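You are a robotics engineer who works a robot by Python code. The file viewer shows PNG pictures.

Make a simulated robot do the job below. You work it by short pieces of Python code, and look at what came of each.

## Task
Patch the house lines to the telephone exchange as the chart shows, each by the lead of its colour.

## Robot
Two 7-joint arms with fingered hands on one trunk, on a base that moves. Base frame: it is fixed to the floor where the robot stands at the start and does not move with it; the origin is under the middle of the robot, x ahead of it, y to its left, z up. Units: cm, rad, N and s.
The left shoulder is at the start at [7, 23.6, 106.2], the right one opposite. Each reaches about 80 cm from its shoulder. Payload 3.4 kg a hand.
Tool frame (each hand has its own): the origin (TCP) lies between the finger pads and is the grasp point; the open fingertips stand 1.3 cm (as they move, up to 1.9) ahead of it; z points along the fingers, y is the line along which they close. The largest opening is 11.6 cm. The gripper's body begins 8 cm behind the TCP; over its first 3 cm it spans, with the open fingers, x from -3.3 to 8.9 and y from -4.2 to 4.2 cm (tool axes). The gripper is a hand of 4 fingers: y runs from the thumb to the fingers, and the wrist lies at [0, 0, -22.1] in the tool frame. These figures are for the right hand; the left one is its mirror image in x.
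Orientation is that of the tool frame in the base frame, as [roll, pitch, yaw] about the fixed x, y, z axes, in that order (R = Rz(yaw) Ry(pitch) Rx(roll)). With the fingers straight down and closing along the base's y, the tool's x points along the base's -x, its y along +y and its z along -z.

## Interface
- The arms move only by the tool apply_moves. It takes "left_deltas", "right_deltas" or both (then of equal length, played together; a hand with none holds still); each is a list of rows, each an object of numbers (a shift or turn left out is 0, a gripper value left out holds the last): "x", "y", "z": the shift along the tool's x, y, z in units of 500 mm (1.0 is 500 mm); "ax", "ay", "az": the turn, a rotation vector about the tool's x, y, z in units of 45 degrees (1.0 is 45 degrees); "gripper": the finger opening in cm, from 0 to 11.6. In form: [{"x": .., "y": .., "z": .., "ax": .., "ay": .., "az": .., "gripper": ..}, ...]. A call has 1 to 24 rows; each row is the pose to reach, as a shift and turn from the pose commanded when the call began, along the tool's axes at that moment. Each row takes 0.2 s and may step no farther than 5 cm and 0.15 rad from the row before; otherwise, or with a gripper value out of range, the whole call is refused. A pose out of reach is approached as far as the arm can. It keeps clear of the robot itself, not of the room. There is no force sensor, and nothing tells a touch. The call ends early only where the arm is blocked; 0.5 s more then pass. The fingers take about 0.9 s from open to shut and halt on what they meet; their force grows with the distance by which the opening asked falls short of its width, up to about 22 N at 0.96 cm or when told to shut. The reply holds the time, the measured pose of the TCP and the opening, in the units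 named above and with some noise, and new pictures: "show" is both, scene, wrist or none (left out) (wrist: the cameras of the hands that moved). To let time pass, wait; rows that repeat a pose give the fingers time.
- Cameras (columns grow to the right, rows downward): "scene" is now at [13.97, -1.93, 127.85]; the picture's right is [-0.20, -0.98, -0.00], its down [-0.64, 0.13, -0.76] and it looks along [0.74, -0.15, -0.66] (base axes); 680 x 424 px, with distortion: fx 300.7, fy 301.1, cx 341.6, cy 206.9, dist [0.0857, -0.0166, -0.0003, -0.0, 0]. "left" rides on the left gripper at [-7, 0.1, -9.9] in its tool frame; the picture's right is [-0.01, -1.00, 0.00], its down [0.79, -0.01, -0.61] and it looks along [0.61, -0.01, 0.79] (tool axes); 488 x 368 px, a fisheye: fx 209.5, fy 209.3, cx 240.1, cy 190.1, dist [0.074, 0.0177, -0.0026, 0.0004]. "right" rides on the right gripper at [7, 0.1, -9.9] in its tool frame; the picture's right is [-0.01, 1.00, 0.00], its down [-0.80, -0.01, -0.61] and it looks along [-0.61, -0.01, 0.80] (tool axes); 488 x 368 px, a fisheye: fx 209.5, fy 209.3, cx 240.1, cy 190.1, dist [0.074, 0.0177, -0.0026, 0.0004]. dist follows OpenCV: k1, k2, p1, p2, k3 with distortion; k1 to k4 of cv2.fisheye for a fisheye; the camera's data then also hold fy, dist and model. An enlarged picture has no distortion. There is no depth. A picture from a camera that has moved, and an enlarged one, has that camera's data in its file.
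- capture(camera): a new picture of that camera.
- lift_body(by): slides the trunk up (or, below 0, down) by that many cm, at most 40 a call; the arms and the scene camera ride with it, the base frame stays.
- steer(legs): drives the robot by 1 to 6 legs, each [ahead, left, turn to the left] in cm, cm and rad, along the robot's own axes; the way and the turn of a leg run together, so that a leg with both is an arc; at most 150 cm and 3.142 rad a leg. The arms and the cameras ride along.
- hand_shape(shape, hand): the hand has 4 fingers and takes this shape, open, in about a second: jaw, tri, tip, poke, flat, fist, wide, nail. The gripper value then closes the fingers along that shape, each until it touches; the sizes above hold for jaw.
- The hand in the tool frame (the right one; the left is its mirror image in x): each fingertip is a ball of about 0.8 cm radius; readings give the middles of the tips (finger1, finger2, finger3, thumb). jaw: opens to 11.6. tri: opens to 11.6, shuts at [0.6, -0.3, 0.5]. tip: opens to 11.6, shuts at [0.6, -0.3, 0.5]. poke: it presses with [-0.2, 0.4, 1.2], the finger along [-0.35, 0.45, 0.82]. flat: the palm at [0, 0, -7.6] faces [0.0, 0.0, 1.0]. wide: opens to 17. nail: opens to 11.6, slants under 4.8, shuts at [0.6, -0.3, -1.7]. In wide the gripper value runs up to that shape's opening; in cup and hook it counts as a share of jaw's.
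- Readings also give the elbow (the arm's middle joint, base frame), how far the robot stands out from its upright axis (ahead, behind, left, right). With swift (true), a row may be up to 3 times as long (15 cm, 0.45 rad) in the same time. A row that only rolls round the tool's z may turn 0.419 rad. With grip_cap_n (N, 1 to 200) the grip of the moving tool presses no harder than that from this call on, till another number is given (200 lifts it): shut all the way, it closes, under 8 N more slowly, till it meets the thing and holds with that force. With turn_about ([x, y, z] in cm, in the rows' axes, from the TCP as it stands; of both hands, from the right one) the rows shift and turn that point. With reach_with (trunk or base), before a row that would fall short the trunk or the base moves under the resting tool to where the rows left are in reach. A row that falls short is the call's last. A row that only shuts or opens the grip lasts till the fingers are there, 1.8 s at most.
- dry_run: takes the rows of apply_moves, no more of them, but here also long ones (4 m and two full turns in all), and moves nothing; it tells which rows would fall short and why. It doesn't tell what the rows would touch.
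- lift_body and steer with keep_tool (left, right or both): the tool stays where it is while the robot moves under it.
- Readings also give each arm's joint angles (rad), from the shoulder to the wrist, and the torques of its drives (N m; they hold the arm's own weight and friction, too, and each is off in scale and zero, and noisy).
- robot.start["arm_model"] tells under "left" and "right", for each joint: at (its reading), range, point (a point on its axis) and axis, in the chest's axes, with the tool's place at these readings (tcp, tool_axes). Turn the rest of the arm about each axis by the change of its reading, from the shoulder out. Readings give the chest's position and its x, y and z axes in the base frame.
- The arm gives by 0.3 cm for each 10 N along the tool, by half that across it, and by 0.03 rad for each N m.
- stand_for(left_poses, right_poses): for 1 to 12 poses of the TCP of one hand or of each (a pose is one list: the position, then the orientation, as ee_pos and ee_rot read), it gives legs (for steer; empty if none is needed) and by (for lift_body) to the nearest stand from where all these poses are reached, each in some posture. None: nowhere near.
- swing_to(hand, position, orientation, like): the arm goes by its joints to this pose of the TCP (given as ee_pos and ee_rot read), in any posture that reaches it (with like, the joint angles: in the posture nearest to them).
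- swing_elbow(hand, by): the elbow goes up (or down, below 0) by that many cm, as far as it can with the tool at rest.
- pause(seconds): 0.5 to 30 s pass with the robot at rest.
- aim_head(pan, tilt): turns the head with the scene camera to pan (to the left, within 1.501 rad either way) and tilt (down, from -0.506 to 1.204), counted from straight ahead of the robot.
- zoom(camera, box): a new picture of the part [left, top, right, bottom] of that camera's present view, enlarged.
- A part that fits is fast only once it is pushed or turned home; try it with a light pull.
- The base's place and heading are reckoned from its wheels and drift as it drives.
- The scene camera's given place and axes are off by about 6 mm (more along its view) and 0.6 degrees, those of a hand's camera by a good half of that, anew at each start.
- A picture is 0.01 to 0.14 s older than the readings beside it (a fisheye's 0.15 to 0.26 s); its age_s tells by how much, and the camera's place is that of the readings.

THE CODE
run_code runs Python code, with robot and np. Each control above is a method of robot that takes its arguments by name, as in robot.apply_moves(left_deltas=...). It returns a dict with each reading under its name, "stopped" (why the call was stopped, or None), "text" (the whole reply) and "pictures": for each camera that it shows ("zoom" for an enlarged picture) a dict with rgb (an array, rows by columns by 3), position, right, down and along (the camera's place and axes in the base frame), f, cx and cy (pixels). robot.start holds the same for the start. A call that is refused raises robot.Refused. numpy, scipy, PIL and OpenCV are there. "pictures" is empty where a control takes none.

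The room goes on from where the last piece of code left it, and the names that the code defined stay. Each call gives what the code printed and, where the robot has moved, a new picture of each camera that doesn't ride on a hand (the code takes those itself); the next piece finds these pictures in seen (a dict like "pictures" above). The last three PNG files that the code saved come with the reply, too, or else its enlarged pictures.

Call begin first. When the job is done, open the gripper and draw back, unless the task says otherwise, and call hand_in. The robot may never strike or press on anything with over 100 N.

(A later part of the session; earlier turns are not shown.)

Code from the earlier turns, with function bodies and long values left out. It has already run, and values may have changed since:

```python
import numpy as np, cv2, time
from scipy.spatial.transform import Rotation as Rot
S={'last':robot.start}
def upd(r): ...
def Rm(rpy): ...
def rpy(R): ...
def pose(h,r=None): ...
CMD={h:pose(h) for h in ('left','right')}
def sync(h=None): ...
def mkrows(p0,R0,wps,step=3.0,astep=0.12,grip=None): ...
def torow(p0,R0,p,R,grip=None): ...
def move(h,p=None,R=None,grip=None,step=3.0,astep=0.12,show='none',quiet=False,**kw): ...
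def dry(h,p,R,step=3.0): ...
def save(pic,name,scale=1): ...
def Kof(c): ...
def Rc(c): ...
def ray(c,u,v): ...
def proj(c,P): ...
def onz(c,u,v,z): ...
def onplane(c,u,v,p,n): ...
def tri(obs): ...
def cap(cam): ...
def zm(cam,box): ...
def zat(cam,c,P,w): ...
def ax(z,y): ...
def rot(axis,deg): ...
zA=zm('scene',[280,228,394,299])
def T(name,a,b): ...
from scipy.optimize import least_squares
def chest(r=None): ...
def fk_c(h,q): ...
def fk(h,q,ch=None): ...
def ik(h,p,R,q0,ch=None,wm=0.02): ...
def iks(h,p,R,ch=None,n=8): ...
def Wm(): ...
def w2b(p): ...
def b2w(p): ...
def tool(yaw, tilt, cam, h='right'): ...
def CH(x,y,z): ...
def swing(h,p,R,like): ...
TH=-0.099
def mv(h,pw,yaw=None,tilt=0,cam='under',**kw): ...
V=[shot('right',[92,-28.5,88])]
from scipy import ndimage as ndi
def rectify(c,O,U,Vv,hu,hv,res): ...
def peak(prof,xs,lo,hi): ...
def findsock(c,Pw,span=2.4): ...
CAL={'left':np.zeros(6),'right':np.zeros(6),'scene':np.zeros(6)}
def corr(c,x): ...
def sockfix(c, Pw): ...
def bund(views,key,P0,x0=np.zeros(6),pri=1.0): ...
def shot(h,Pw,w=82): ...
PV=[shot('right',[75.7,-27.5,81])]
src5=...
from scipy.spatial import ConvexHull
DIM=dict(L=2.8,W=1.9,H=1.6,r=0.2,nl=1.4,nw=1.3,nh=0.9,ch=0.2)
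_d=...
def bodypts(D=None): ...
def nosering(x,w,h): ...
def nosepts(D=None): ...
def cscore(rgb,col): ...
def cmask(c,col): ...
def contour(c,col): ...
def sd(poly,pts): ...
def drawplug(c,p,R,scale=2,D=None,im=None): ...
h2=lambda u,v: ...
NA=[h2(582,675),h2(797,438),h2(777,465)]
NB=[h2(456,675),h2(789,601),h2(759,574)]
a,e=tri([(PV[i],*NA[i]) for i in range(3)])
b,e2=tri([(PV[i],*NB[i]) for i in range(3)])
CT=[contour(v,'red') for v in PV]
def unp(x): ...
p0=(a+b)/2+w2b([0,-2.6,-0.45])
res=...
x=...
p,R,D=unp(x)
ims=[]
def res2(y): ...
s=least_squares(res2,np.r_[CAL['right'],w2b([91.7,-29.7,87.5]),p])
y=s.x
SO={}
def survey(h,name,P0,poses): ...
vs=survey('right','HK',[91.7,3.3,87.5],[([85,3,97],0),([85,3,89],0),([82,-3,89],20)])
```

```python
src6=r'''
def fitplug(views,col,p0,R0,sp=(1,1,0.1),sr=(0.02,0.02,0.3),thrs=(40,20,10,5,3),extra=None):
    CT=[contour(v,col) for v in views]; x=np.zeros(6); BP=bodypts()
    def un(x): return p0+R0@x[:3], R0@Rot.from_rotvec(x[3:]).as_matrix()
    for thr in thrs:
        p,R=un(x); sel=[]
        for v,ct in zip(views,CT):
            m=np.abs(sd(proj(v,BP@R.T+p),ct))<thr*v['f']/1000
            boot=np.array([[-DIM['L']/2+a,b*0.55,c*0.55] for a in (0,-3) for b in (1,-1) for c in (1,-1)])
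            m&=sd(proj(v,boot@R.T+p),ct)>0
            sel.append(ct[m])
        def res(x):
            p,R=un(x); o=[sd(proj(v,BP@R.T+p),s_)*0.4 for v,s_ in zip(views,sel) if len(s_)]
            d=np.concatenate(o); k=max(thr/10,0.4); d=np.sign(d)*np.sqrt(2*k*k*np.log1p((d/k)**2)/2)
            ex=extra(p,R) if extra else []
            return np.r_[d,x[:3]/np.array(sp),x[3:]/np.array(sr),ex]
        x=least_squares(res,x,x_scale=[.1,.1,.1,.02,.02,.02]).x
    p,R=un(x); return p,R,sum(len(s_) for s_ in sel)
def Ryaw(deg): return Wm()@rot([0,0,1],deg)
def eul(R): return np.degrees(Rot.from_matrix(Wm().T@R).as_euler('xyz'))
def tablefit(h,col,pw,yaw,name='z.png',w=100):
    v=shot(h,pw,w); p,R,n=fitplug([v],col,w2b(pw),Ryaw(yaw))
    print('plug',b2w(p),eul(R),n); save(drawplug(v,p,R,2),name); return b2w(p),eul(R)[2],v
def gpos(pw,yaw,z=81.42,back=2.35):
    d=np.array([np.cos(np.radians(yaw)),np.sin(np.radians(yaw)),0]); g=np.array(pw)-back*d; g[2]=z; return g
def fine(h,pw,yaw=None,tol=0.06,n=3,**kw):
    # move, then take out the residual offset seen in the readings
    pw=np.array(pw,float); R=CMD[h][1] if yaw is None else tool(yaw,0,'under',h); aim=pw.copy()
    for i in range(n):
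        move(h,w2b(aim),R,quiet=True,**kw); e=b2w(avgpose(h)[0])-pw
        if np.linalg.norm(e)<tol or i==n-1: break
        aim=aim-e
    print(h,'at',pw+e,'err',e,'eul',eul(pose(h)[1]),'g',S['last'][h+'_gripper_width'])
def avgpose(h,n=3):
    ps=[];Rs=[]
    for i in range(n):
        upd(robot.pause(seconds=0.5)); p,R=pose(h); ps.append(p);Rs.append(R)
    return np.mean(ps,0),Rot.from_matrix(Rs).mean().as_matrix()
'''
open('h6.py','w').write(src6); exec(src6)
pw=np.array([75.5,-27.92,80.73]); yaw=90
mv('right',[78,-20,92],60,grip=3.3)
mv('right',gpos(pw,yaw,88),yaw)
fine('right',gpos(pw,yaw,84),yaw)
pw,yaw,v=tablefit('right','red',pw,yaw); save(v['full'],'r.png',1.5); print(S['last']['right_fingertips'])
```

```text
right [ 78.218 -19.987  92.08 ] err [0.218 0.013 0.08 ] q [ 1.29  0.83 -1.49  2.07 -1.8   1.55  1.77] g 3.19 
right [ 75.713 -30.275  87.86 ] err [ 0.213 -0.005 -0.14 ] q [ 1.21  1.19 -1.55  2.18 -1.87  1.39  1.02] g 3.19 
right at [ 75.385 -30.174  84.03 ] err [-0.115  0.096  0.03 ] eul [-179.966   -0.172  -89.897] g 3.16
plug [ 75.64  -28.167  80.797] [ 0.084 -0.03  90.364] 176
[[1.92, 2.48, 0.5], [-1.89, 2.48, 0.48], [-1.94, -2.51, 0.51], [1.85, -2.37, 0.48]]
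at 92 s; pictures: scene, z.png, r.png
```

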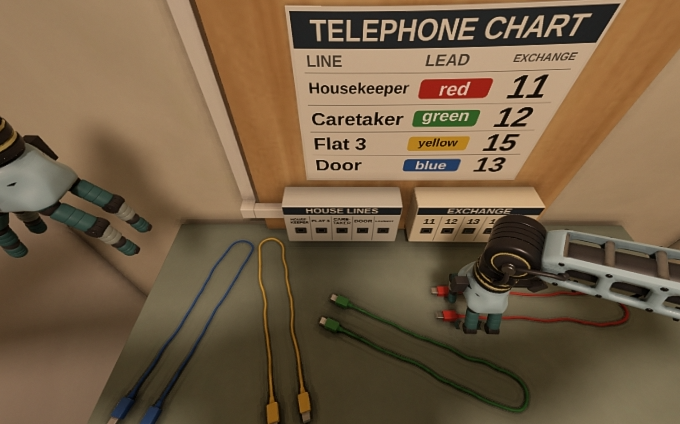

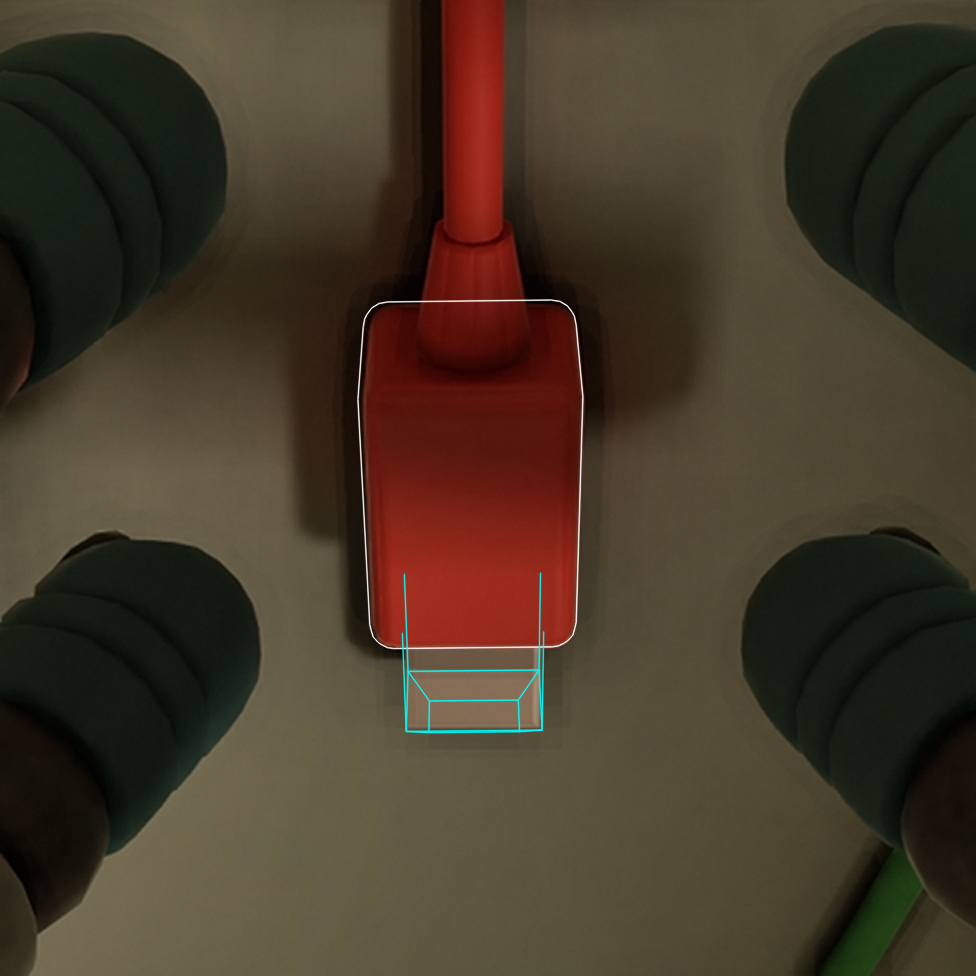

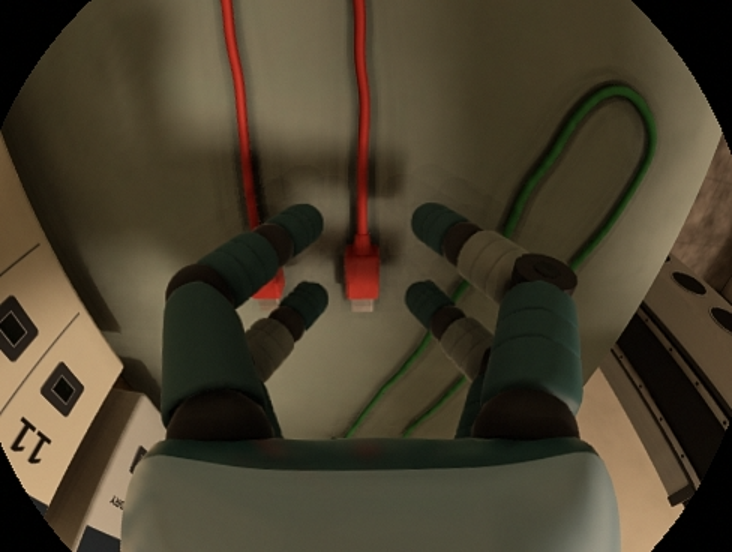

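```python
src7=r'''
def excess(rgb,col):
    a=np.asarray(rgb,float); r,g,b=a[...,0],a[...,1],a[...,2]
    return {'red':r-1.15*g,'green':g-r+0.3*g,'blue':b-r+0.3*b,'yellow':(r+g)/2-1.3*b}[col]
def edgepts(v,col,p,R,rng):
    q=proj(v,bodypts()@R.T+p); hv=q[ConvexHull(q).vertices]; cen=hv.mean(0)
    seg=np.roll(hv,-1,0)-hv; ln=np.linalg.norm(seg,axis=1); cum=np.r_[0,np.cumsum(ln)]
    ss=np.linspace(0,cum[-1],140,endpoint=False); i=np.searchsorted(cum,ss,'right')-1
    P=hv[i]+seg[i]*((ss-cum[i])/ln[i])[:,None]; N=np.c_[seg[i,1],-seg[i,0]]/ln[i,None]; N*=np.sign(((P-cen)*N).sum(1))[:,None]
    boot=np.array([[-DIM['L']/2+a,b*0.55,c*0.55] for a in (0,-3) for b in (1,-1) for c in (1,-1)])
    ok=sd(proj(v,boot@R.T+p),P)>0; P,N=P[ok],N[ok]
    E=ndi.gaussian_filter(excess(v['rgb'],col),0.8); ts=np.arange(-rng,rng+.01,0.25)
    pr=ndi.map_coordinates(E,[P[:,1,None]+N[:,1,None]*ts,P[:,0,None]+N[:,0,None]*ts],order=1,mode='nearest')
    g=-ndi.gaussian_filter1d(pr,2,axis=1,order=1)*4; k=g.argmax(1); st=g.max(1)
    ok=(k>0)&(k<len(ts)-1)&(st>1.5)
    return (P+N*ts[k][:,None])[ok]
def noseobs(v,p,R,rng):
    # silhouette edges of the metal nose outside the body's outline
    q=proj(v,nosepts()@R.T+p); hv=q[ConvexHull(q).vertices]; cen=hv.mean(0)
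    seg=np.roll(hv,-1,0)-hv; ln=np.linalg.norm(seg,axis=1); cum=np.r_[0,np.cumsum(ln)]
    ss=np.linspace(0,cum[-1],70,endpoint=False); i=np.searchsorted(cum,ss,'right')-1
    P=hv[i]+seg[i]*((ss-cum[i])/ln[i])[:,None]; N=np.c_[seg[i,1],-seg[i,0]]/ln[i,None]; N*=np.sign(((P-cen)*N).sum(1))[:,None]
    ok=sd(proj(v,bodypts()@R.T+p),P)>4; P,N=P[ok],N[ok]
    if len(P)==0: return P
    E=ndi.gaussian_filter(np.asarray(v['rgb'],float).mean(2),0.7); ts=np.arange(-rng,rng+.01,0.25)
    pr=ndi.map_coordinates(E,[P[:,1,None]+N[:,1,None]*ts,P[:,0,None]+N[:,0,None]*ts],order=1,mode='nearest')
    g=np.abs(ndi.gaussian_filter1d(pr,2,axis=1,order=1))*4; k=g.argmax(1); st=g.max(1)
    ok=(k>0)&(k<len(ts)-1)&(st>2)
    return (P+N*ts[k][:,None])[ok]
def refine(views,col,p,R,p0,R0,sp,sr,nose=True,rngs=(8,5,3,3),extra=None):
    x=np.r_[R0.T@(p-p0),Rot.from_matrix(R0.T@R).as_rotvec()]; BP=bodypts(); NP=nosepts()
    def un(x): return p0+R0@x[:3], R0@Rot.from_rotvec(x[3:]).as_matrix()
    for j,rg in enumerate(rngs):
        p,R=un(x); sel=[edgepts(v,col,p,R,rg) for v in views]; sn=[noseobs(v,p,R,rg) if nose and j>0 else [] for v in views]
        def res(x):
            p,R=un(x); o=[sd(proj(v,BP@R.T+p),s_) for v,s_ in zip(views,sel) if len(s_)]+[sd(proj(v,NP@R.T+p),s_) for v,s_ in zip(views,sn) if len(s_)]
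            d=np.concatenate(o); k=rg/4; d=np.sign(d)*np.sqrt(k*k*np.log1p((d/k)**2))*0.6
            return np.r_[d,x[:3]/np.array(sp),x[3:]/np.array(sr),extra(p,R) if extra else []]
        s=least_squares(res,x,x_scale=[.1,.1,.1,.02,.02,.02]); x=s.x
    p,R=un(x); return p,R,(sum(len(a) for a in sel),sum(len(a) for a in sn),round(float(np.sqrt(np.mean(s.fun[:-6]**2))/0.6),2))
def drawtips(v,h,im,scale=2):
    p,R=v['tcp']
    for t in S['last'][h+'_fingertips']:
        P=p+R@np.array(t); d=P-v['position']; D=np.linalg.norm(d); d/=D; a=np.cross(d,[0,0,1]);a/=np.linalg.norm(a);b=np.cross(d,a)
        q=proj(v,[P+0.8*(a*np.cos(u)+b*np.sin(u)) for u in np.linspace(0,6.28,40)])
        cv2.polylines(im,[(((q+.5)*scale-.5)*16).astype(np.int32)],True,(255,255,0),1,cv2.LINE_AA,4)
    return im
def tablefit(h,col,pw,yaw,name='z.png',w=100,v=None):
    v=v or shot(h,pw,w); p0=w2b([pw[0],pw[1],80.73]); R0=Ryaw(yaw)
    p,R,n=fitplug([v],col,p0,R0,sp=(1,1,0.03))
    p,R,n=refine([v],col,p,R,p0,R0,(1,1,0.05),(0.02,0.02,0.3))
    print('plug',b2w(p),eul(R),n); save(drawtips(v,h,drawplug(v,p,R,2)),name); return b2w(p),eul(R)[2],v
'''
open('h7.py','w').write(src7); exec(src7)
pw,yaw,v=tablefit('right','red',pw,yaw,v=v)
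for u in PV:
    p,R,n=refine([u],'red',*fitplug([u],'red',w2b([75.5,-27.92,80.73]),Ryaw(90))[:2],w2b([75.5,-27.92,80.73]),Ryaw(90),(1,1,1),(.2,.2,.2)); print(b2w(p),eul(R),n)
```

```text
plug [ 75.623 -28.005  80.602] [ 0.081  0.824 89.826] (120, 34, 0.42)
[ 75.383 -27.837  80.759] [ 0.27   0.119 89.673] (120, 34, 0.28)
[ 75.55  -27.754  80.681] [-0.552 -0.591 89.639] (118, 47, 0.3)
[ 75.569 -27.936  80.761] [-0.595 -0.354 90.13 ] (115, 49, 0.31)
at 92 s; pictures: z.png
```

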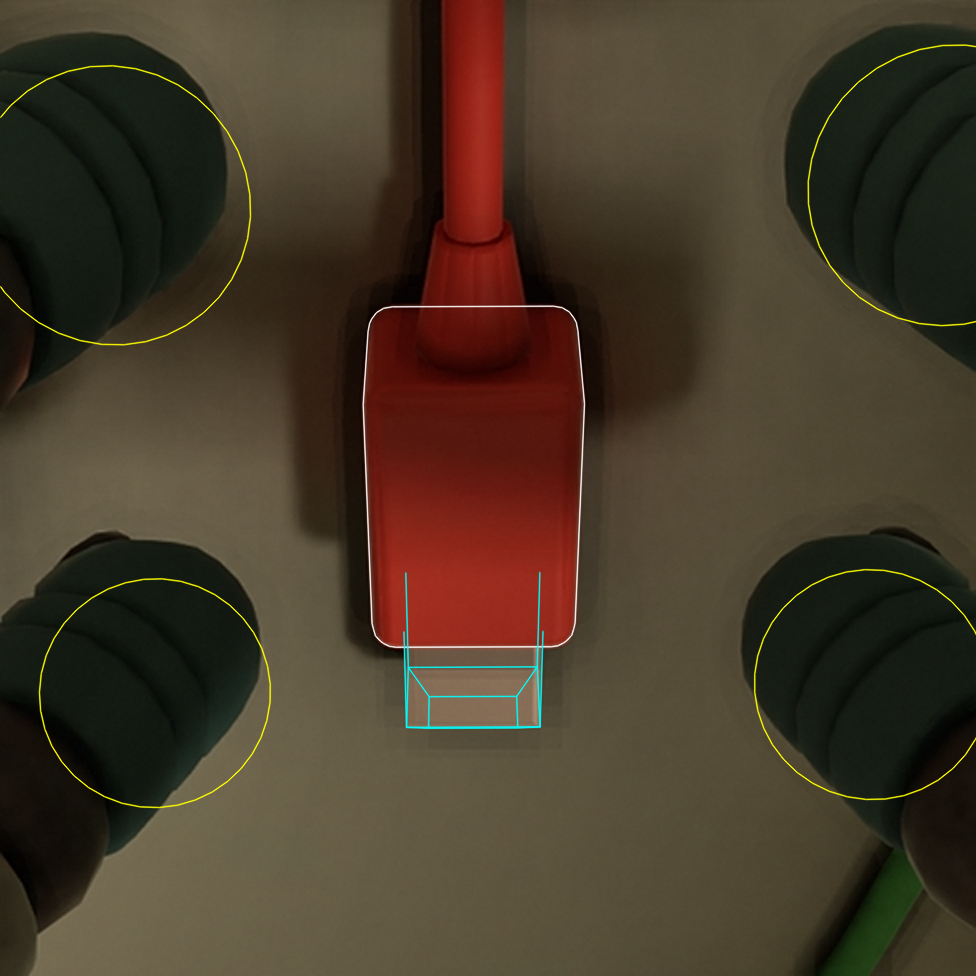

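```python
pw=np.array([75.54,-27.95,80.73]); yaw=90
fine('right',gpos(pw,yaw,81.5,2.25),yaw,step=1.0)
pw2,yaw2,v=tablefit('right','red',pw,yaw,name='z0.png')
def grip(h,g,**kw):
    r=upd(robot.apply_moves(**{h+'_deltas':[dict(gripper=g)]},**kw)); r=upd(robot.pause(seconds=0.5))
    print('width',r[h+'_gripper_width'],r[h+'_fingertips']); return r
grip('right',2.2); grip('right',0.7)
def inhand(h,col,G=None,name='z.png',w=82,sp=(0.5,0.5,0.3),sr=(0.2,0.3,0.2),tips=False):
    pt,Rt=pose(h); p0=pt+Rt@G[0]; R0=Rt@G[1]
    v=shot(h,b2w(p0+R0@[0.6,0,0]),w)
    # tool pose that belongs to this very picture
    pt,Rt=toolof(h,v); p0=pt+Rt@G[0]; R0=Rt@G[1]
    p,R,n=fitplug([v],col,p0,R0,sp=(0.5,0.5,0.1),sr=(0.05,0.05,0.1),thrs=(20,10,5))
    p,R,n=refine([v],col,p,R,p0,R0,sp,sr)
    G2=(Rt.T@(p-pt),Rt.T@R); v['plug']=(p,R); v['tool']=(pt,Rt)
    print('plug',b2w(p),eul(R),n,'in tool',G2[0],np.degrees(Rot.from_matrix(GR0[h].T@G2[1]).as_euler('xyz')))
    im=drawplug(v,p,R,2); save(drawtips(v,h,im) if tips else im,name); return G2,v
GR0={'right':tool(0,0,'under','right').T@Ryaw(0),'left':tool(0,0,'under','left').T@Ryaw(0)}
MOUNT={}
def getmount(h,n=12):
    ps=[];Rs=[]
    for i in range(n):
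        upd(robot.pause(seconds=0.5)); pt,Rt=pose(h); c=cap(h); ps.append(Rt.T@(np.array(c['position'])-pt)); Rs.append(Rt.T@Rc(c))
    MOUNT[h]=(np.mean(ps,0),Rot.from_matrix(Rs).mean().as_matrix()); print(MOUNT[h],np.std(ps,0))
def toolof(h,v):
    c=v['raw']; Rt=Rot.from_matrix(Rc(c)).as_matrix()@MOUNT[h][1].T; return np.array(c['position'])-Rt@MOUNT[h][0],Rt
getmount('right',8)
pt,Rt=pose('right'); G=(Rt.T@(w2b(pw2)-pt),GR0['right'])
G,v=inhand('right','red',G,tips=True)
```

```text
right at [ 75.541 -30.161  81.55 ] err [0.001 0.039 0.05 ] eul [-179.851   -0.115  -89.954] g 3.15
plug [ 75.582 -27.982  80.665] [ 0.129 -0.089 89.828] (119, 31, 0.27)
width 2.16 [[1.92, 1.95, 0.5], [-1.86, 1.94, 0.48], [-1.9, -1.88, 0.48], [1.97, -1.91, 0.48]]
width 1.09 [[1.9, 0.64, 0.21], [-1.83, 1.4, 0.45], [-1.87, -1.39, 0.35], [1.98, -0.93, 0.29]]
(array([ 7.07 ,  0.06 , -9.772]), array([[-0.01 , -0.795, -0.607],
       [ 1.   , -0.008, -0.007],
       [ 0.001, -0.607,  0.795]])) [0.053 0.002 0.045]
plug [ 75.537 -27.894  80.718] [ 0.258 -0.091 90.302] (120, 32, 0.47) in tool [-2.213 -0.052  0.921] [ 0.348 -0.083  0.26 ]
at 107 s; pictures: scene, z0.png, z.png
```

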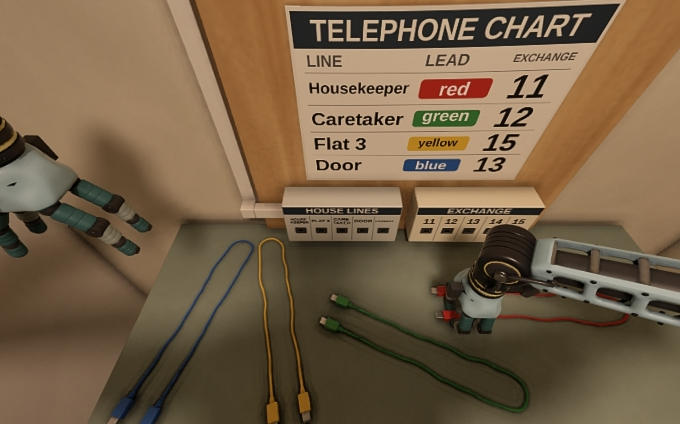

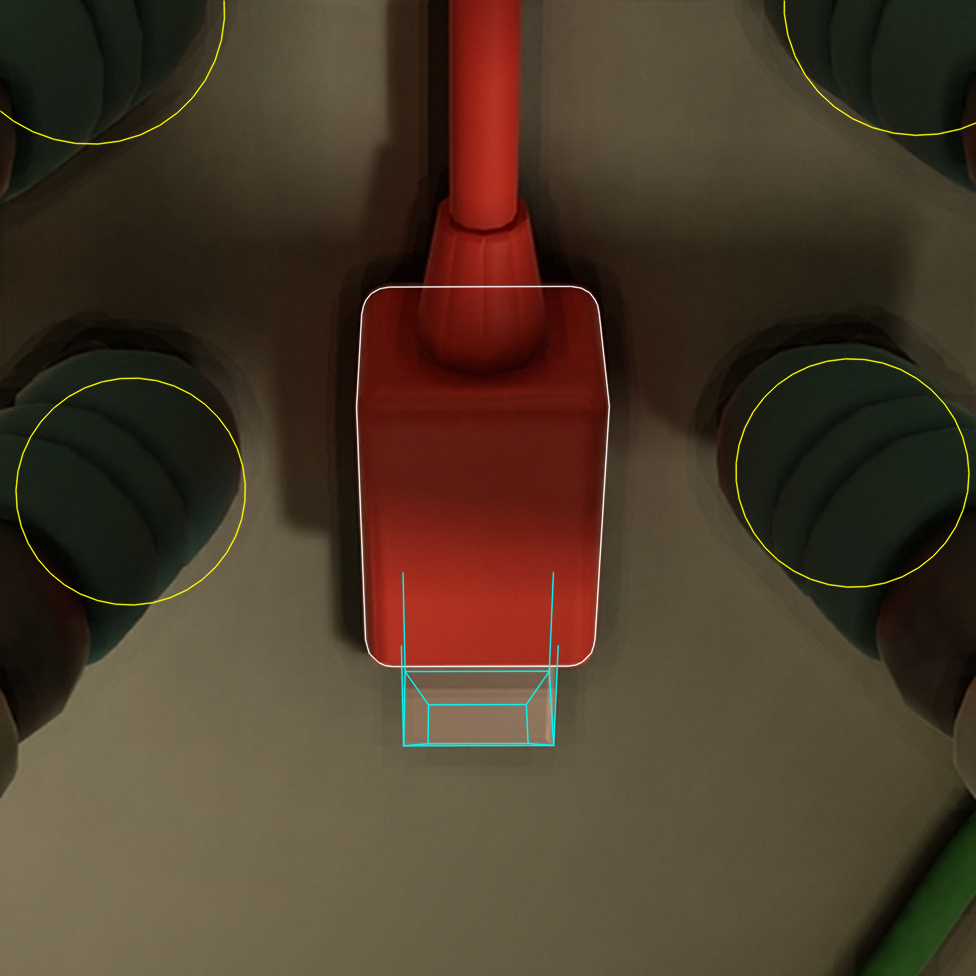

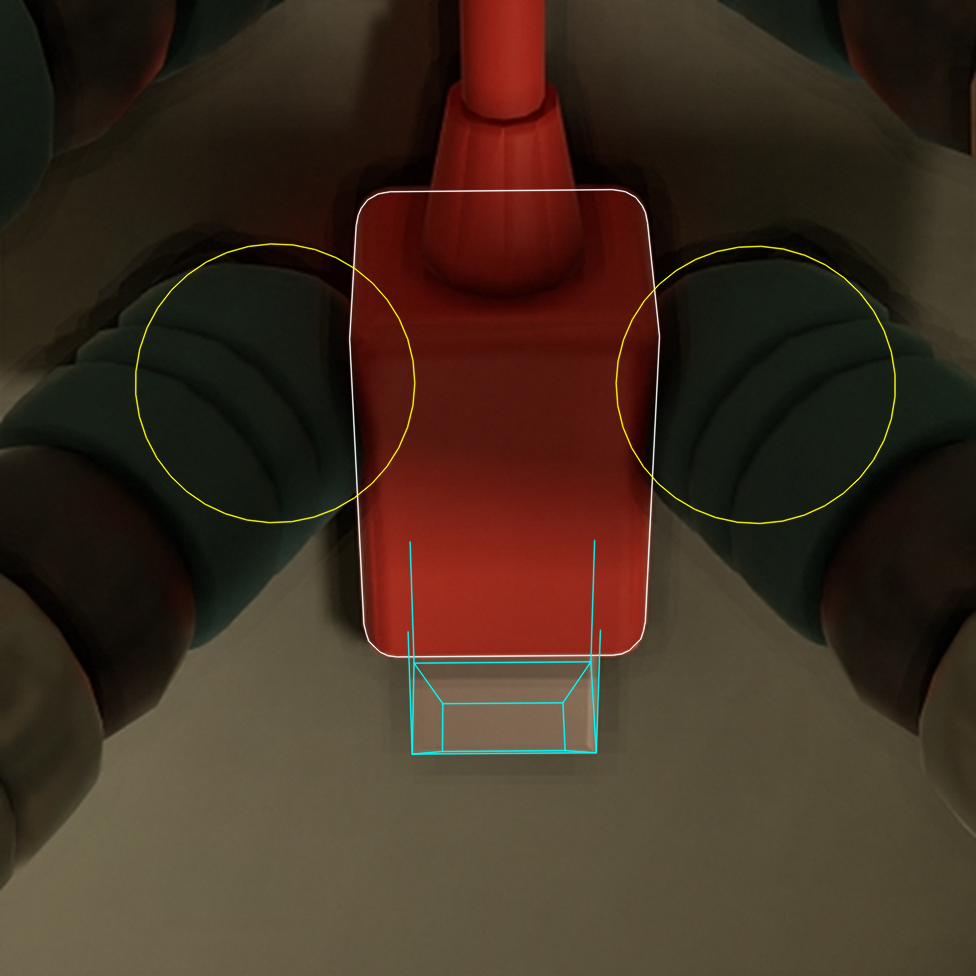

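```python
grip('right',2.8)
pw2,yaw2,v=tablefit('right','red',pw,yaw,name='z0.png')
fine('right',gpos(pw,yaw,81.28,2.25),yaw,step=1.0,n=2)
print(S['last']['right_joint torques'],S['last']['right_fingertips'])
grip('right',2.1); grip('right',0.7)
G=(np.array([-2.25,-0.05,0.6]),GR0['right'])
G,v=inhand('right','red',G,name='z1.png',tips=True)
p=b2w(CMD['right'][0]); mv('right',p+[0,0,3],step=0.8)
G,v=inhand('right','red',G,tips=True); save(v['full'],'r.png',1.5)
```

```text
width 2.7 [[1.92, 2.21, 0.46], [-1.83, 2.19, 0.48], [-1.93, -2.16, 0.52], [1.93, -2.25, 0.55]]
plug [ 75.49  -27.854  80.729] [ 0.132 -0.158 91.021] (120, 31, 0.28)
right at [ 75.558 -30.166  81.433] err [0.018 0.034 0.153] eul [-179.737    0.     -89.954] g 2.78
[7.74, 2.06, 3.91, 1.45, 0.14, -0.02, -0.06] [[1.98, 2.21, 0.3], [-1.93, 2.12, 0.5], [-1.93, -2.16, 0.52], [1.86, -2.18, 0.54]]
width 2.16 [[1.88, 1.86, 0.43], [-1.89, 1.93, 0.53], [-1.9, -1.94, 0.45], [1.9, -1.87, 0.45]]
width 1.12 [[1.93, 0.71, 0.18], [-1.93, 1.39, 0.4], [-1.94, -1.25, 0.41], [1.87, -0.91, 0.24]]
plug [ 75.602 -27.936  80.636] [ 0.369 -5.558 90.806] (120, 27, 0.57) in tool [-2.238 -0.018  0.828] [ 0.544 -5.584  0.734]
right [ 75.627 -30.113  84.33 ] err [0.197 0.067 0.15 ] q [ 1.14  1.15 -1.61  2.12 -1.96  1.3   1.02] g 0.85 
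plug [ 75.546 -27.918  83.403] [ 0.197 -2.362 90.901] (120, 14, 0.45) in tool [-2.219 -0.007  0.865] [ 0.292 -2.489  0.872]
at 119 s; pictures: scene, z1.png, z.png, r.png
```

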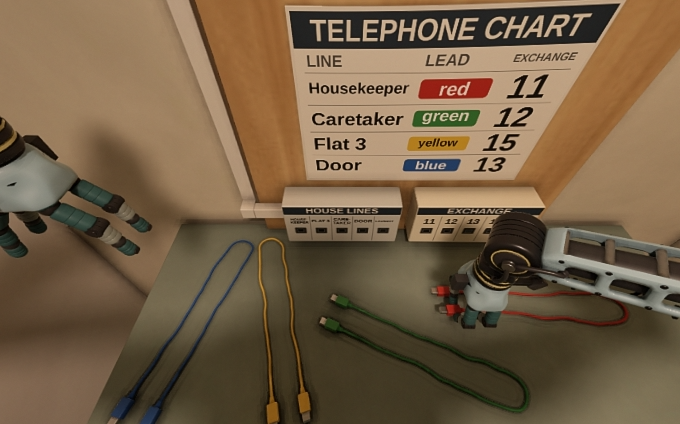

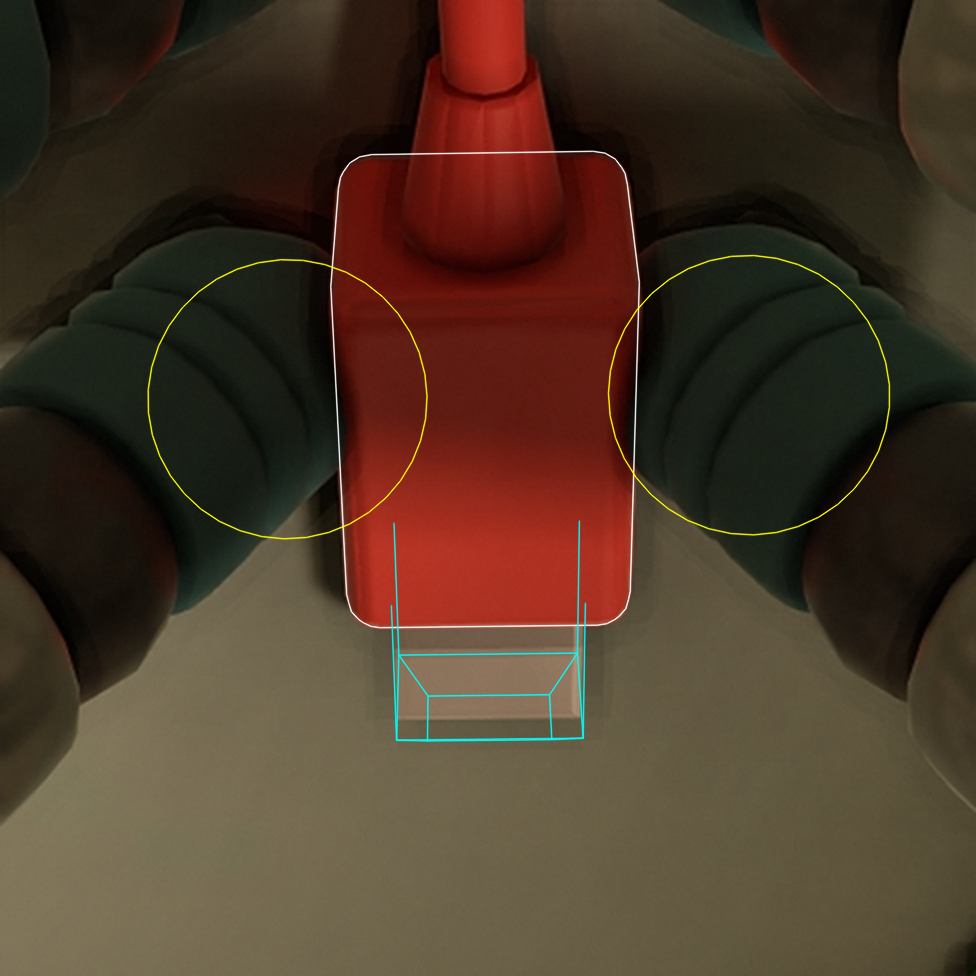

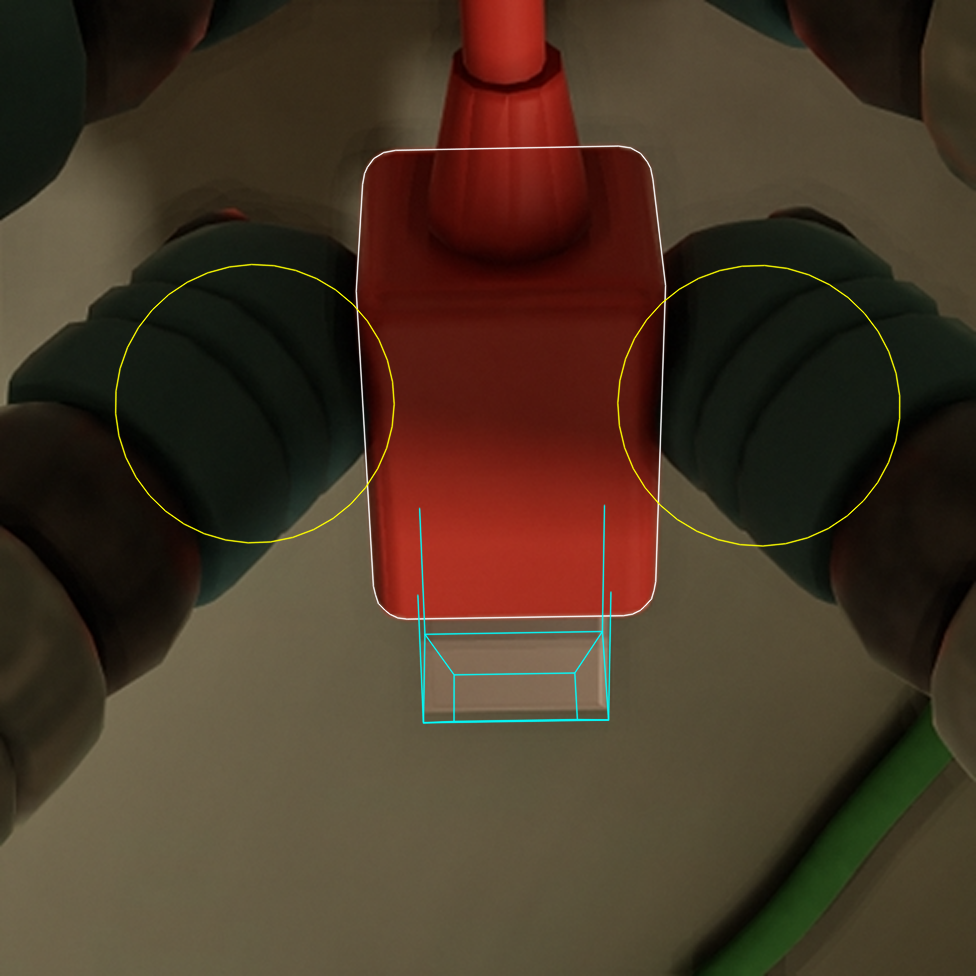

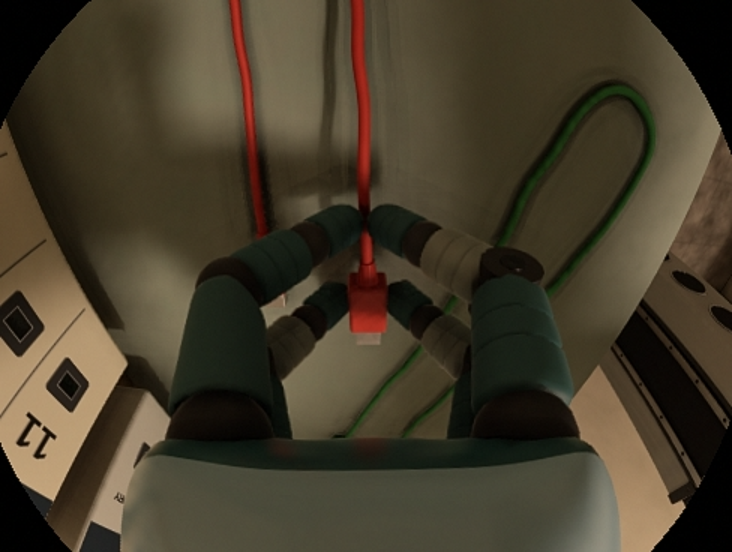

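```python
src8=r'''
def bestfit(v,col,p0,R0,sp=(0.5,0.5,0.3),sr=(0.2,0.4,0.2),pitches=(-12,-6,0,6,12)):
    out=[]
    pa,Ra,n=fitplug([v],col,p0,R0,sp=(0.5,0.5,0.1),sr=(0.05,0.05,0.1),thrs=(30,15,6))
    for d in pitches:
        Rs=Ra@rot([0,1,0],d)
        try:
            p,R,n=refine([v],col,pa,Rs,pa,Rs,sp,(0.1,0.004,0.1),nose=False,rngs=(10,5))
            p,R,n=refine([v],col,p,R,p0,R0,sp,sr,rngs=(5,6,4,3),pre=True)
            out.append(((n[0]+2*n[1])-60*n[2],p,R,n))
        except Exception as e: pass
    out.sort(key=lambda a:-a[0]); return out[0][1:]
_src=open('h7.py').read(); _a=_src.index('def refine'); _b=_src.index('def drawtips')
exec(_src[_a:_b].replace('extra=None):','extra=None,pre=False):').replace('nose and j>0','nose and (j>0 or pre)'))
def inhand(h,col,G=None,name='z.png',w=82,tips=False,v=None,look=0.6,**kw):
    pt,Rt=pose(h); p0=pt+Rt@G[0]; R0=Rt@G[1]
    v=v or shot(h,b2w(p0+R0@[look,0,0]),w)
    pt,Rt=toolof(h,v); p0=pt+Rt@G[0]; R0=Rt@G[1]
    p,R,n=bestfit(v,col,p0,R0,**kw)
    G2=(Rt.T@(p-pt),Rt.T@R); v['plug']=(p,R); v['tool']=(pt,Rt)
    print('plug',b2w(p),eul(R),n,'in tool',G2[0],np.degrees(Rot.from_matrix(GR0[h].T@G2[1]).as_euler('xyz')))
    im=drawplug(v,p,R,2); save(drawtips(v,h,im) if tips else im,name); return G2,v
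'''
open('h8.py','w').write(src8); exec(src8)
G,v=inhand('right','red',G,v=v,name='z0.png')
mv('right',[74,-27,88],90,step=1.5)
mv('right',[68,-14,88],85,step=2)
mv('right',[69,-1,88],50,step=2)
G,v=inhand('right','red',G); save(v['full'],'r.png',1.5)
```

```text
plug [ 75.547 -27.916  83.434] [ 0.181  1.036 90.924] (120, 30, 0.48) in tool [-2.221 -0.007  0.834] [0.276 0.909 0.902]
right [ 73.981 -26.9    88.   ] err [-0.019  0.1    0.   ] q [ 1.19  1.12 -1.56  2.23 -1.92  1.42  1.15] g 0.68 
right [ 68.236 -13.984  88.   ] err [0.236 0.016 0.   ] q [ 1.15  0.67 -1.6   2.27 -2.01  1.57  1.7 ] g 0.7 
right [69.24  -0.921 87.83 ] err [ 0.24   0.079 -0.17 ] q [ 1.09  0.17 -1.53  1.88 -2.04  1.66  2.38] g 0.68 
plug [70.755  0.7   87.251] [ 0.025 -2.764 50.847] (108, 31, 0.44) in tool [-2.202 -0.059  0.832] [-0.195 -2.794  0.814]
at 126 s; pictures: scene, z0.png, z.png, r.png
```

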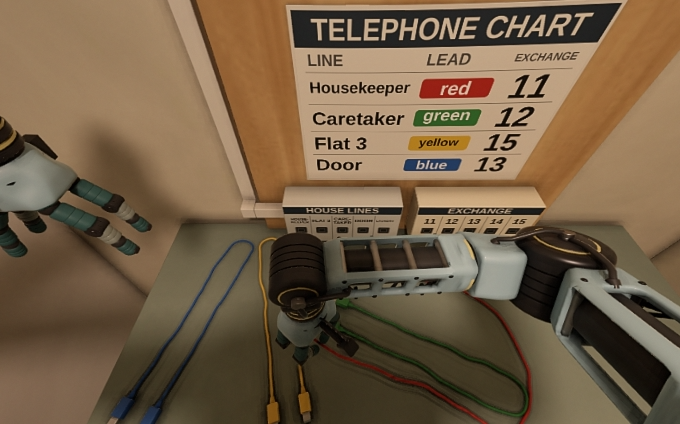

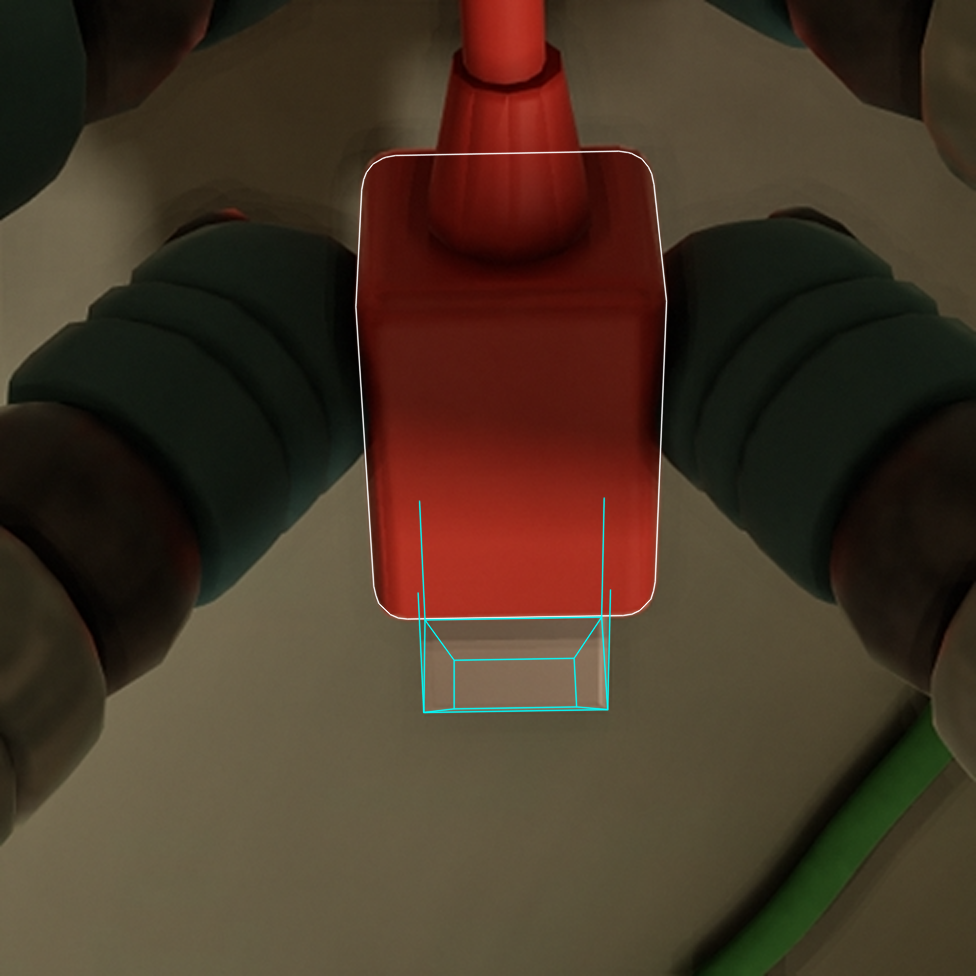

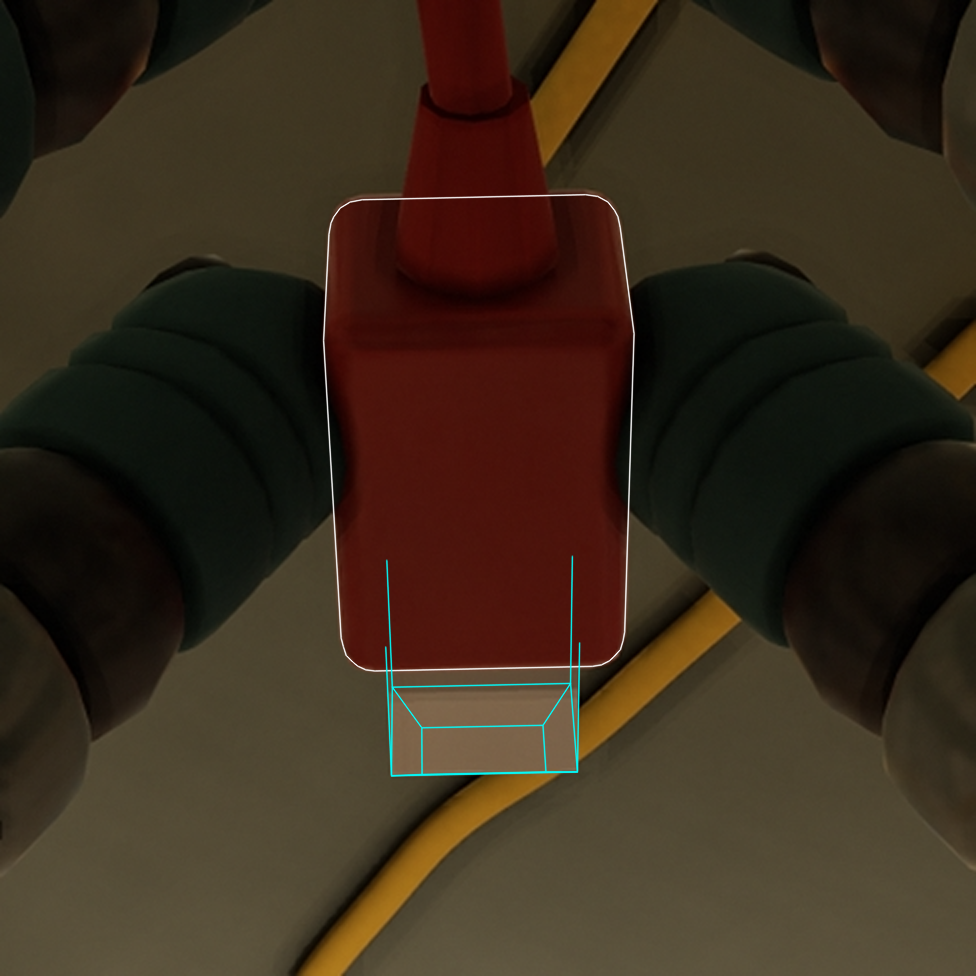

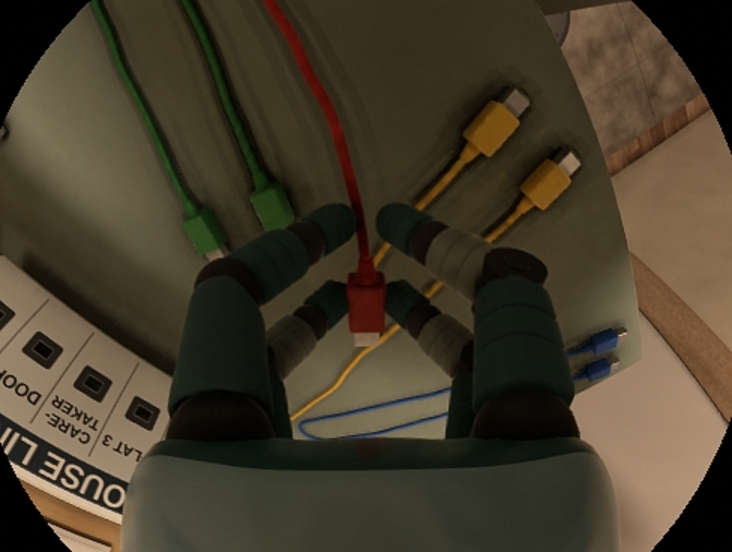

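```python
print('box top/bottom', b2w(onplane(zA,300,120,w2b([91.9,0,0]),w2b([1,0,0]))), b2w(onplane(zA,300,347,w2b([91.9,0,0]),w2b([1,0,0]))), b2w(onplane(zA,322,268,w2b([91.9,0,0]),w2b([1,0,0]))))
src9=r'''
TIP=DIM['L']/2+DIM['nl']
WY=-0.3
def toolfor(h,sock,gap,G,kp=0.5):
    # tool pose that puts the nose tip 'gap' before the socket's face; only a share kp of the plug's pitch is taken out
    e=Rot.from_matrix(GR0[h].T@G[1]).as_euler('xyz')
    Rp=Ryaw(WY)@Rot.from_euler('xyz',[0,e[1]*(1-kp),0]).as_matrix()
    Rt=Rp@G[1].T; tip=w2b(sock)-Ryaw(WY)[:,0]*gap
    return tip-Rt@(G[0]+G[1]@[TIP,0,0]),Rt
def look(h,col,G,sock,name='z.png',w=82,look=1.6):
    G,v=inhand(h,col,G,name=name,w=w,look=look); p,R=v['plug']; tip=b2w(p+R@[TIP,0,0])
    im=drawplug(v,p,R,2)
    try:
        f=sockfix(v,sock); C=b2w(f['C']); v['sock']=f
        print('tip',tip,'socket here',C,'w,h,score',round(f['w'],3),round(f['h'],3),round(f['sc'],2),'tip-socket',tip-C)
        q=proj(v,[f['C']+w2b([0,a*0.685,b*0.49]) for a,b in((1,1),(1,-1),(-1,-1),(-1,1))])
        cv2.polylines(im,[(((q+.5)*2-.5)*16).astype(np.int32)],True,(0,255,0),1,cv2.LINE_AA,4)
    except Exception as e: print('tip',tip,'no socket',e)
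    v['tip']=tip; save(im,name); return G,v
'''
open('h9.py','w').write(src9); exec(src9)
mv('right',[76,3,88.3],20,step=2)
mv('right',[82,3,88.3],0,step=2)
G,v=inhand('right','red',G)
p,R=toolfor('right',SO['HK'],2.0,G); move('right',p,R,step=1)
G,v=look('right','red',G,SO['HK'],w=100); save(v['full'],'r.png',1.5)
```

```text
box top/bottom [91.9   -5.276 95.743] [91.9   -5.144 83.627] [91.9   -6.252 87.898]
right [76.132  3.04  88.29 ] err [ 0.132  0.04  -0.01 ] q [ 1.09 -0.   -1.43  1.5  -2.06  1.67  2.68] g 0.68 
right [82.293  3.039 88.24 ] err [ 0.293  0.039 -0.06 ] q [ 1.12 -0.07 -1.36  1.25 -2.08  1.64  2.83] g 0.68 
plug [84.531  3.012 87.543] [-0.047 -3.448  0.67 ] (104, 33, 0.41) in tool [-2.214 -0.057  0.818] [ 0.111 -3.376  0.808]
right at [85.17 -5.5  88.26] err [ 0.209  0.034 -0.119] ang 0.008 grip 0.68 t 134.2
plug [87.601  2.9   87.416] [-0.131 -8.234 -0.513] (112, 35, 0.48) in tool [-2.257 -0.057  0.889] [ 0.245 -9.763  0.765]
tip [90.174  2.877 87.788] socket here [91.879  2.832 87.475] w,h,score 1.359 0.973 0.89 tip-socket [-1.704  0.045  0.313]
at 135 s; pictures: scene, z.png, r.png
```

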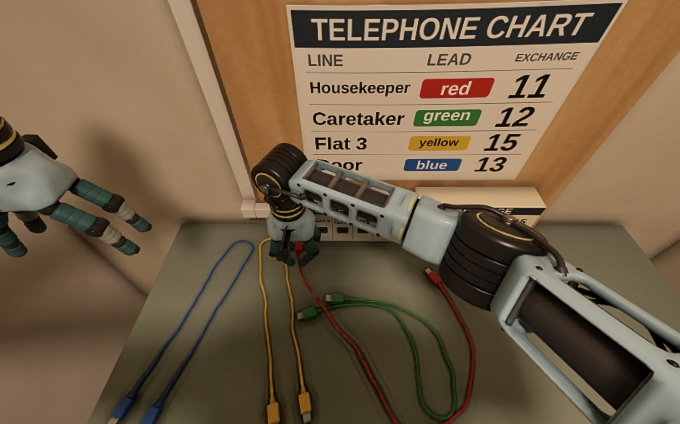

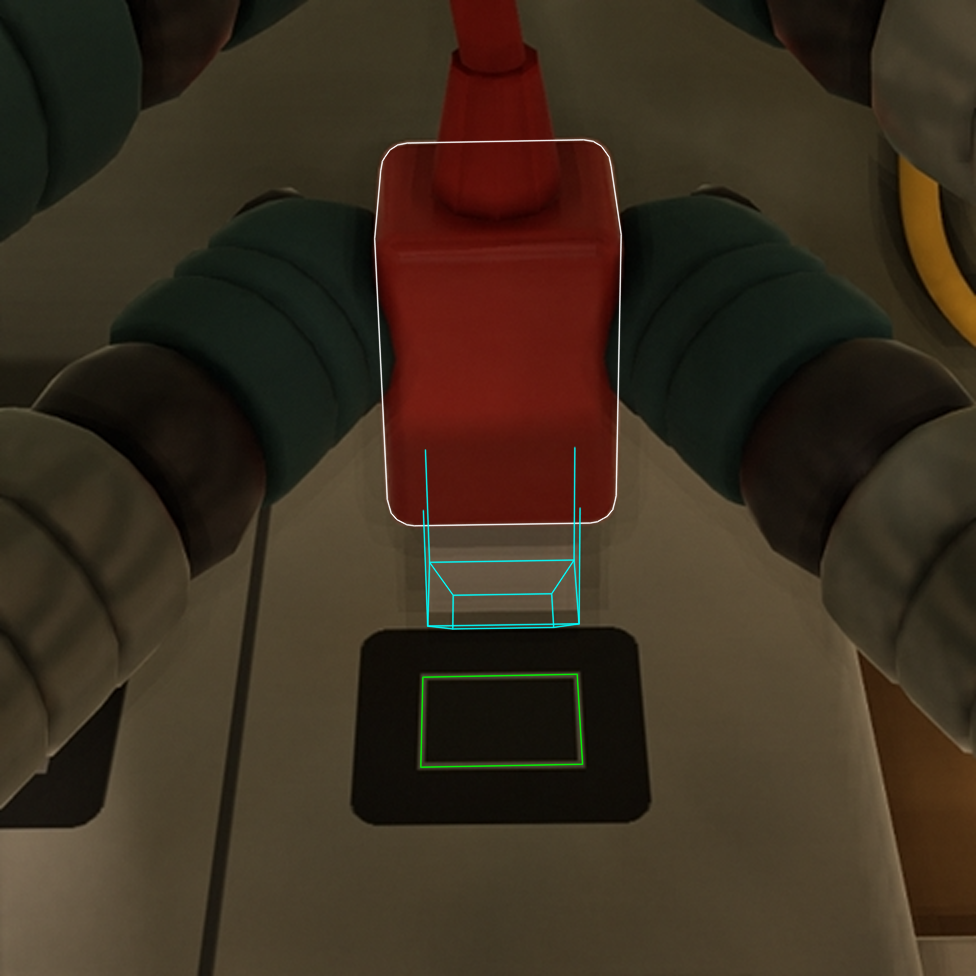

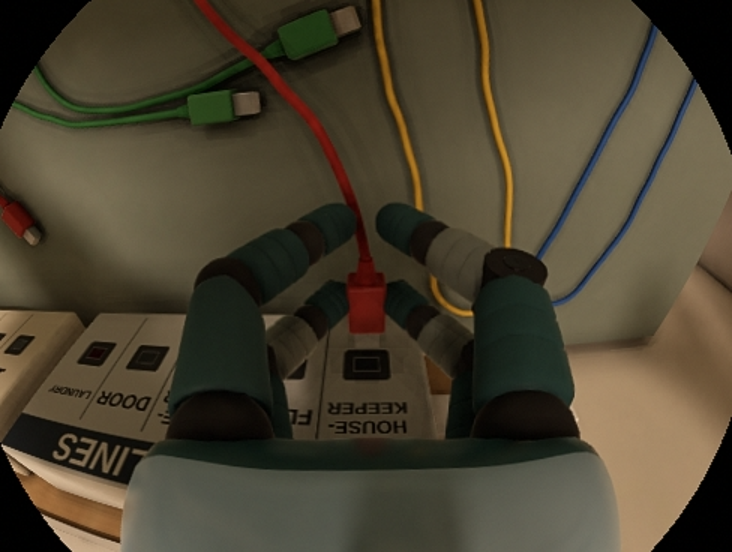

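```python
def mkG(h,p,e): return (np.array(p,float),GR0[h]@Rot.from_euler('xyz',e,degrees=True).as_matrix())
def track(v,col,p0,R0,sp=(0.3,0.3,0.1),sr=(0.03,0.03,0.05)):
    pa,Ra,n=refine([v],col,p0,R0,p0,R0,(0.3,0.3,0.03),(0.01,0.004,0.02),nose=False,rngs=(14,8,4))
    return refine([v],col,pa,Ra,p0,R0,sp,sr,rngs=(4,3,3),pre=True)
def inhand(h,col,G=None,name='z.png',w=82,tips=False,v=None,look=0.6,full=False,**kw):
    pt,Rt=pose(h); p0=pt+Rt@G[0]; R0=Rt@G[1]
    v=v or shot(h,b2w(p0+R0@[look,0,0]),w)
    pt,Rt=toolof(h,v); p0=pt+Rt@G[0]; R0=Rt@G[1]
    p,R,n=(bestfit if full else track)(v,col,p0,R0,**kw)
    G2=(Rt.T@(p-pt),Rt.T@R); v['plug']=(p,R); v['tool']=(pt,Rt)
    print('plug',b2w(p),eul(R),n,'in tool',G2[0],np.degrees(Rot.from_matrix(GR0[h].T@G2[1]).as_euler('xyz')))
    im=drawplug(v,p,R,2); save(drawtips(v,h,im) if tips else im,name); return G2,v
G=mkG('right',[-2.214,-0.057,0.818],[0.1,-3.4,0.8])
G,v=inhand('right','red',G,v=v,name='z0.png'); p,R=v['plug']; print('tip',b2w(p+R@[TIP,0,0]),'sock',b2w(v['sock']['C']))
def nudge(h,dw,**kw):
    return move(h,CMD[h][0]+w2b(dw),quiet=True,**kw)
tip=b2w(p+R@[TIP,0,0]); C=b2w(v['sock']['C'])
nudge('right',C-[0.7,0,0]-tip,step=0.5)
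G,v=look('right','red',G,SO['HK'])
```

```text
plug [87.583  2.9   87.472] [-0.148 -2.487 -0.502] (110, 33, 0.45) in tool [-2.237 -0.057  0.833] [ 0.224 -4.016  0.814]
tip [90.18   2.878 87.585] sock [91.879  2.832 87.475]
plug [88.528  2.624 87.436] [-0.181 -2.626 -0.635] (104, 33, 0.42) in tool [-2.221 -0.055  0.809] [ 0.244 -4.096  0.754]
tip [91.125  2.595 87.555] socket here [91.879  2.675 87.509] w,h,score 1.359 0.958 0.67 tip-socket [-0.754 -0.08   0.045]
at 137 s; pictures: scene, z0.png, z.png
```

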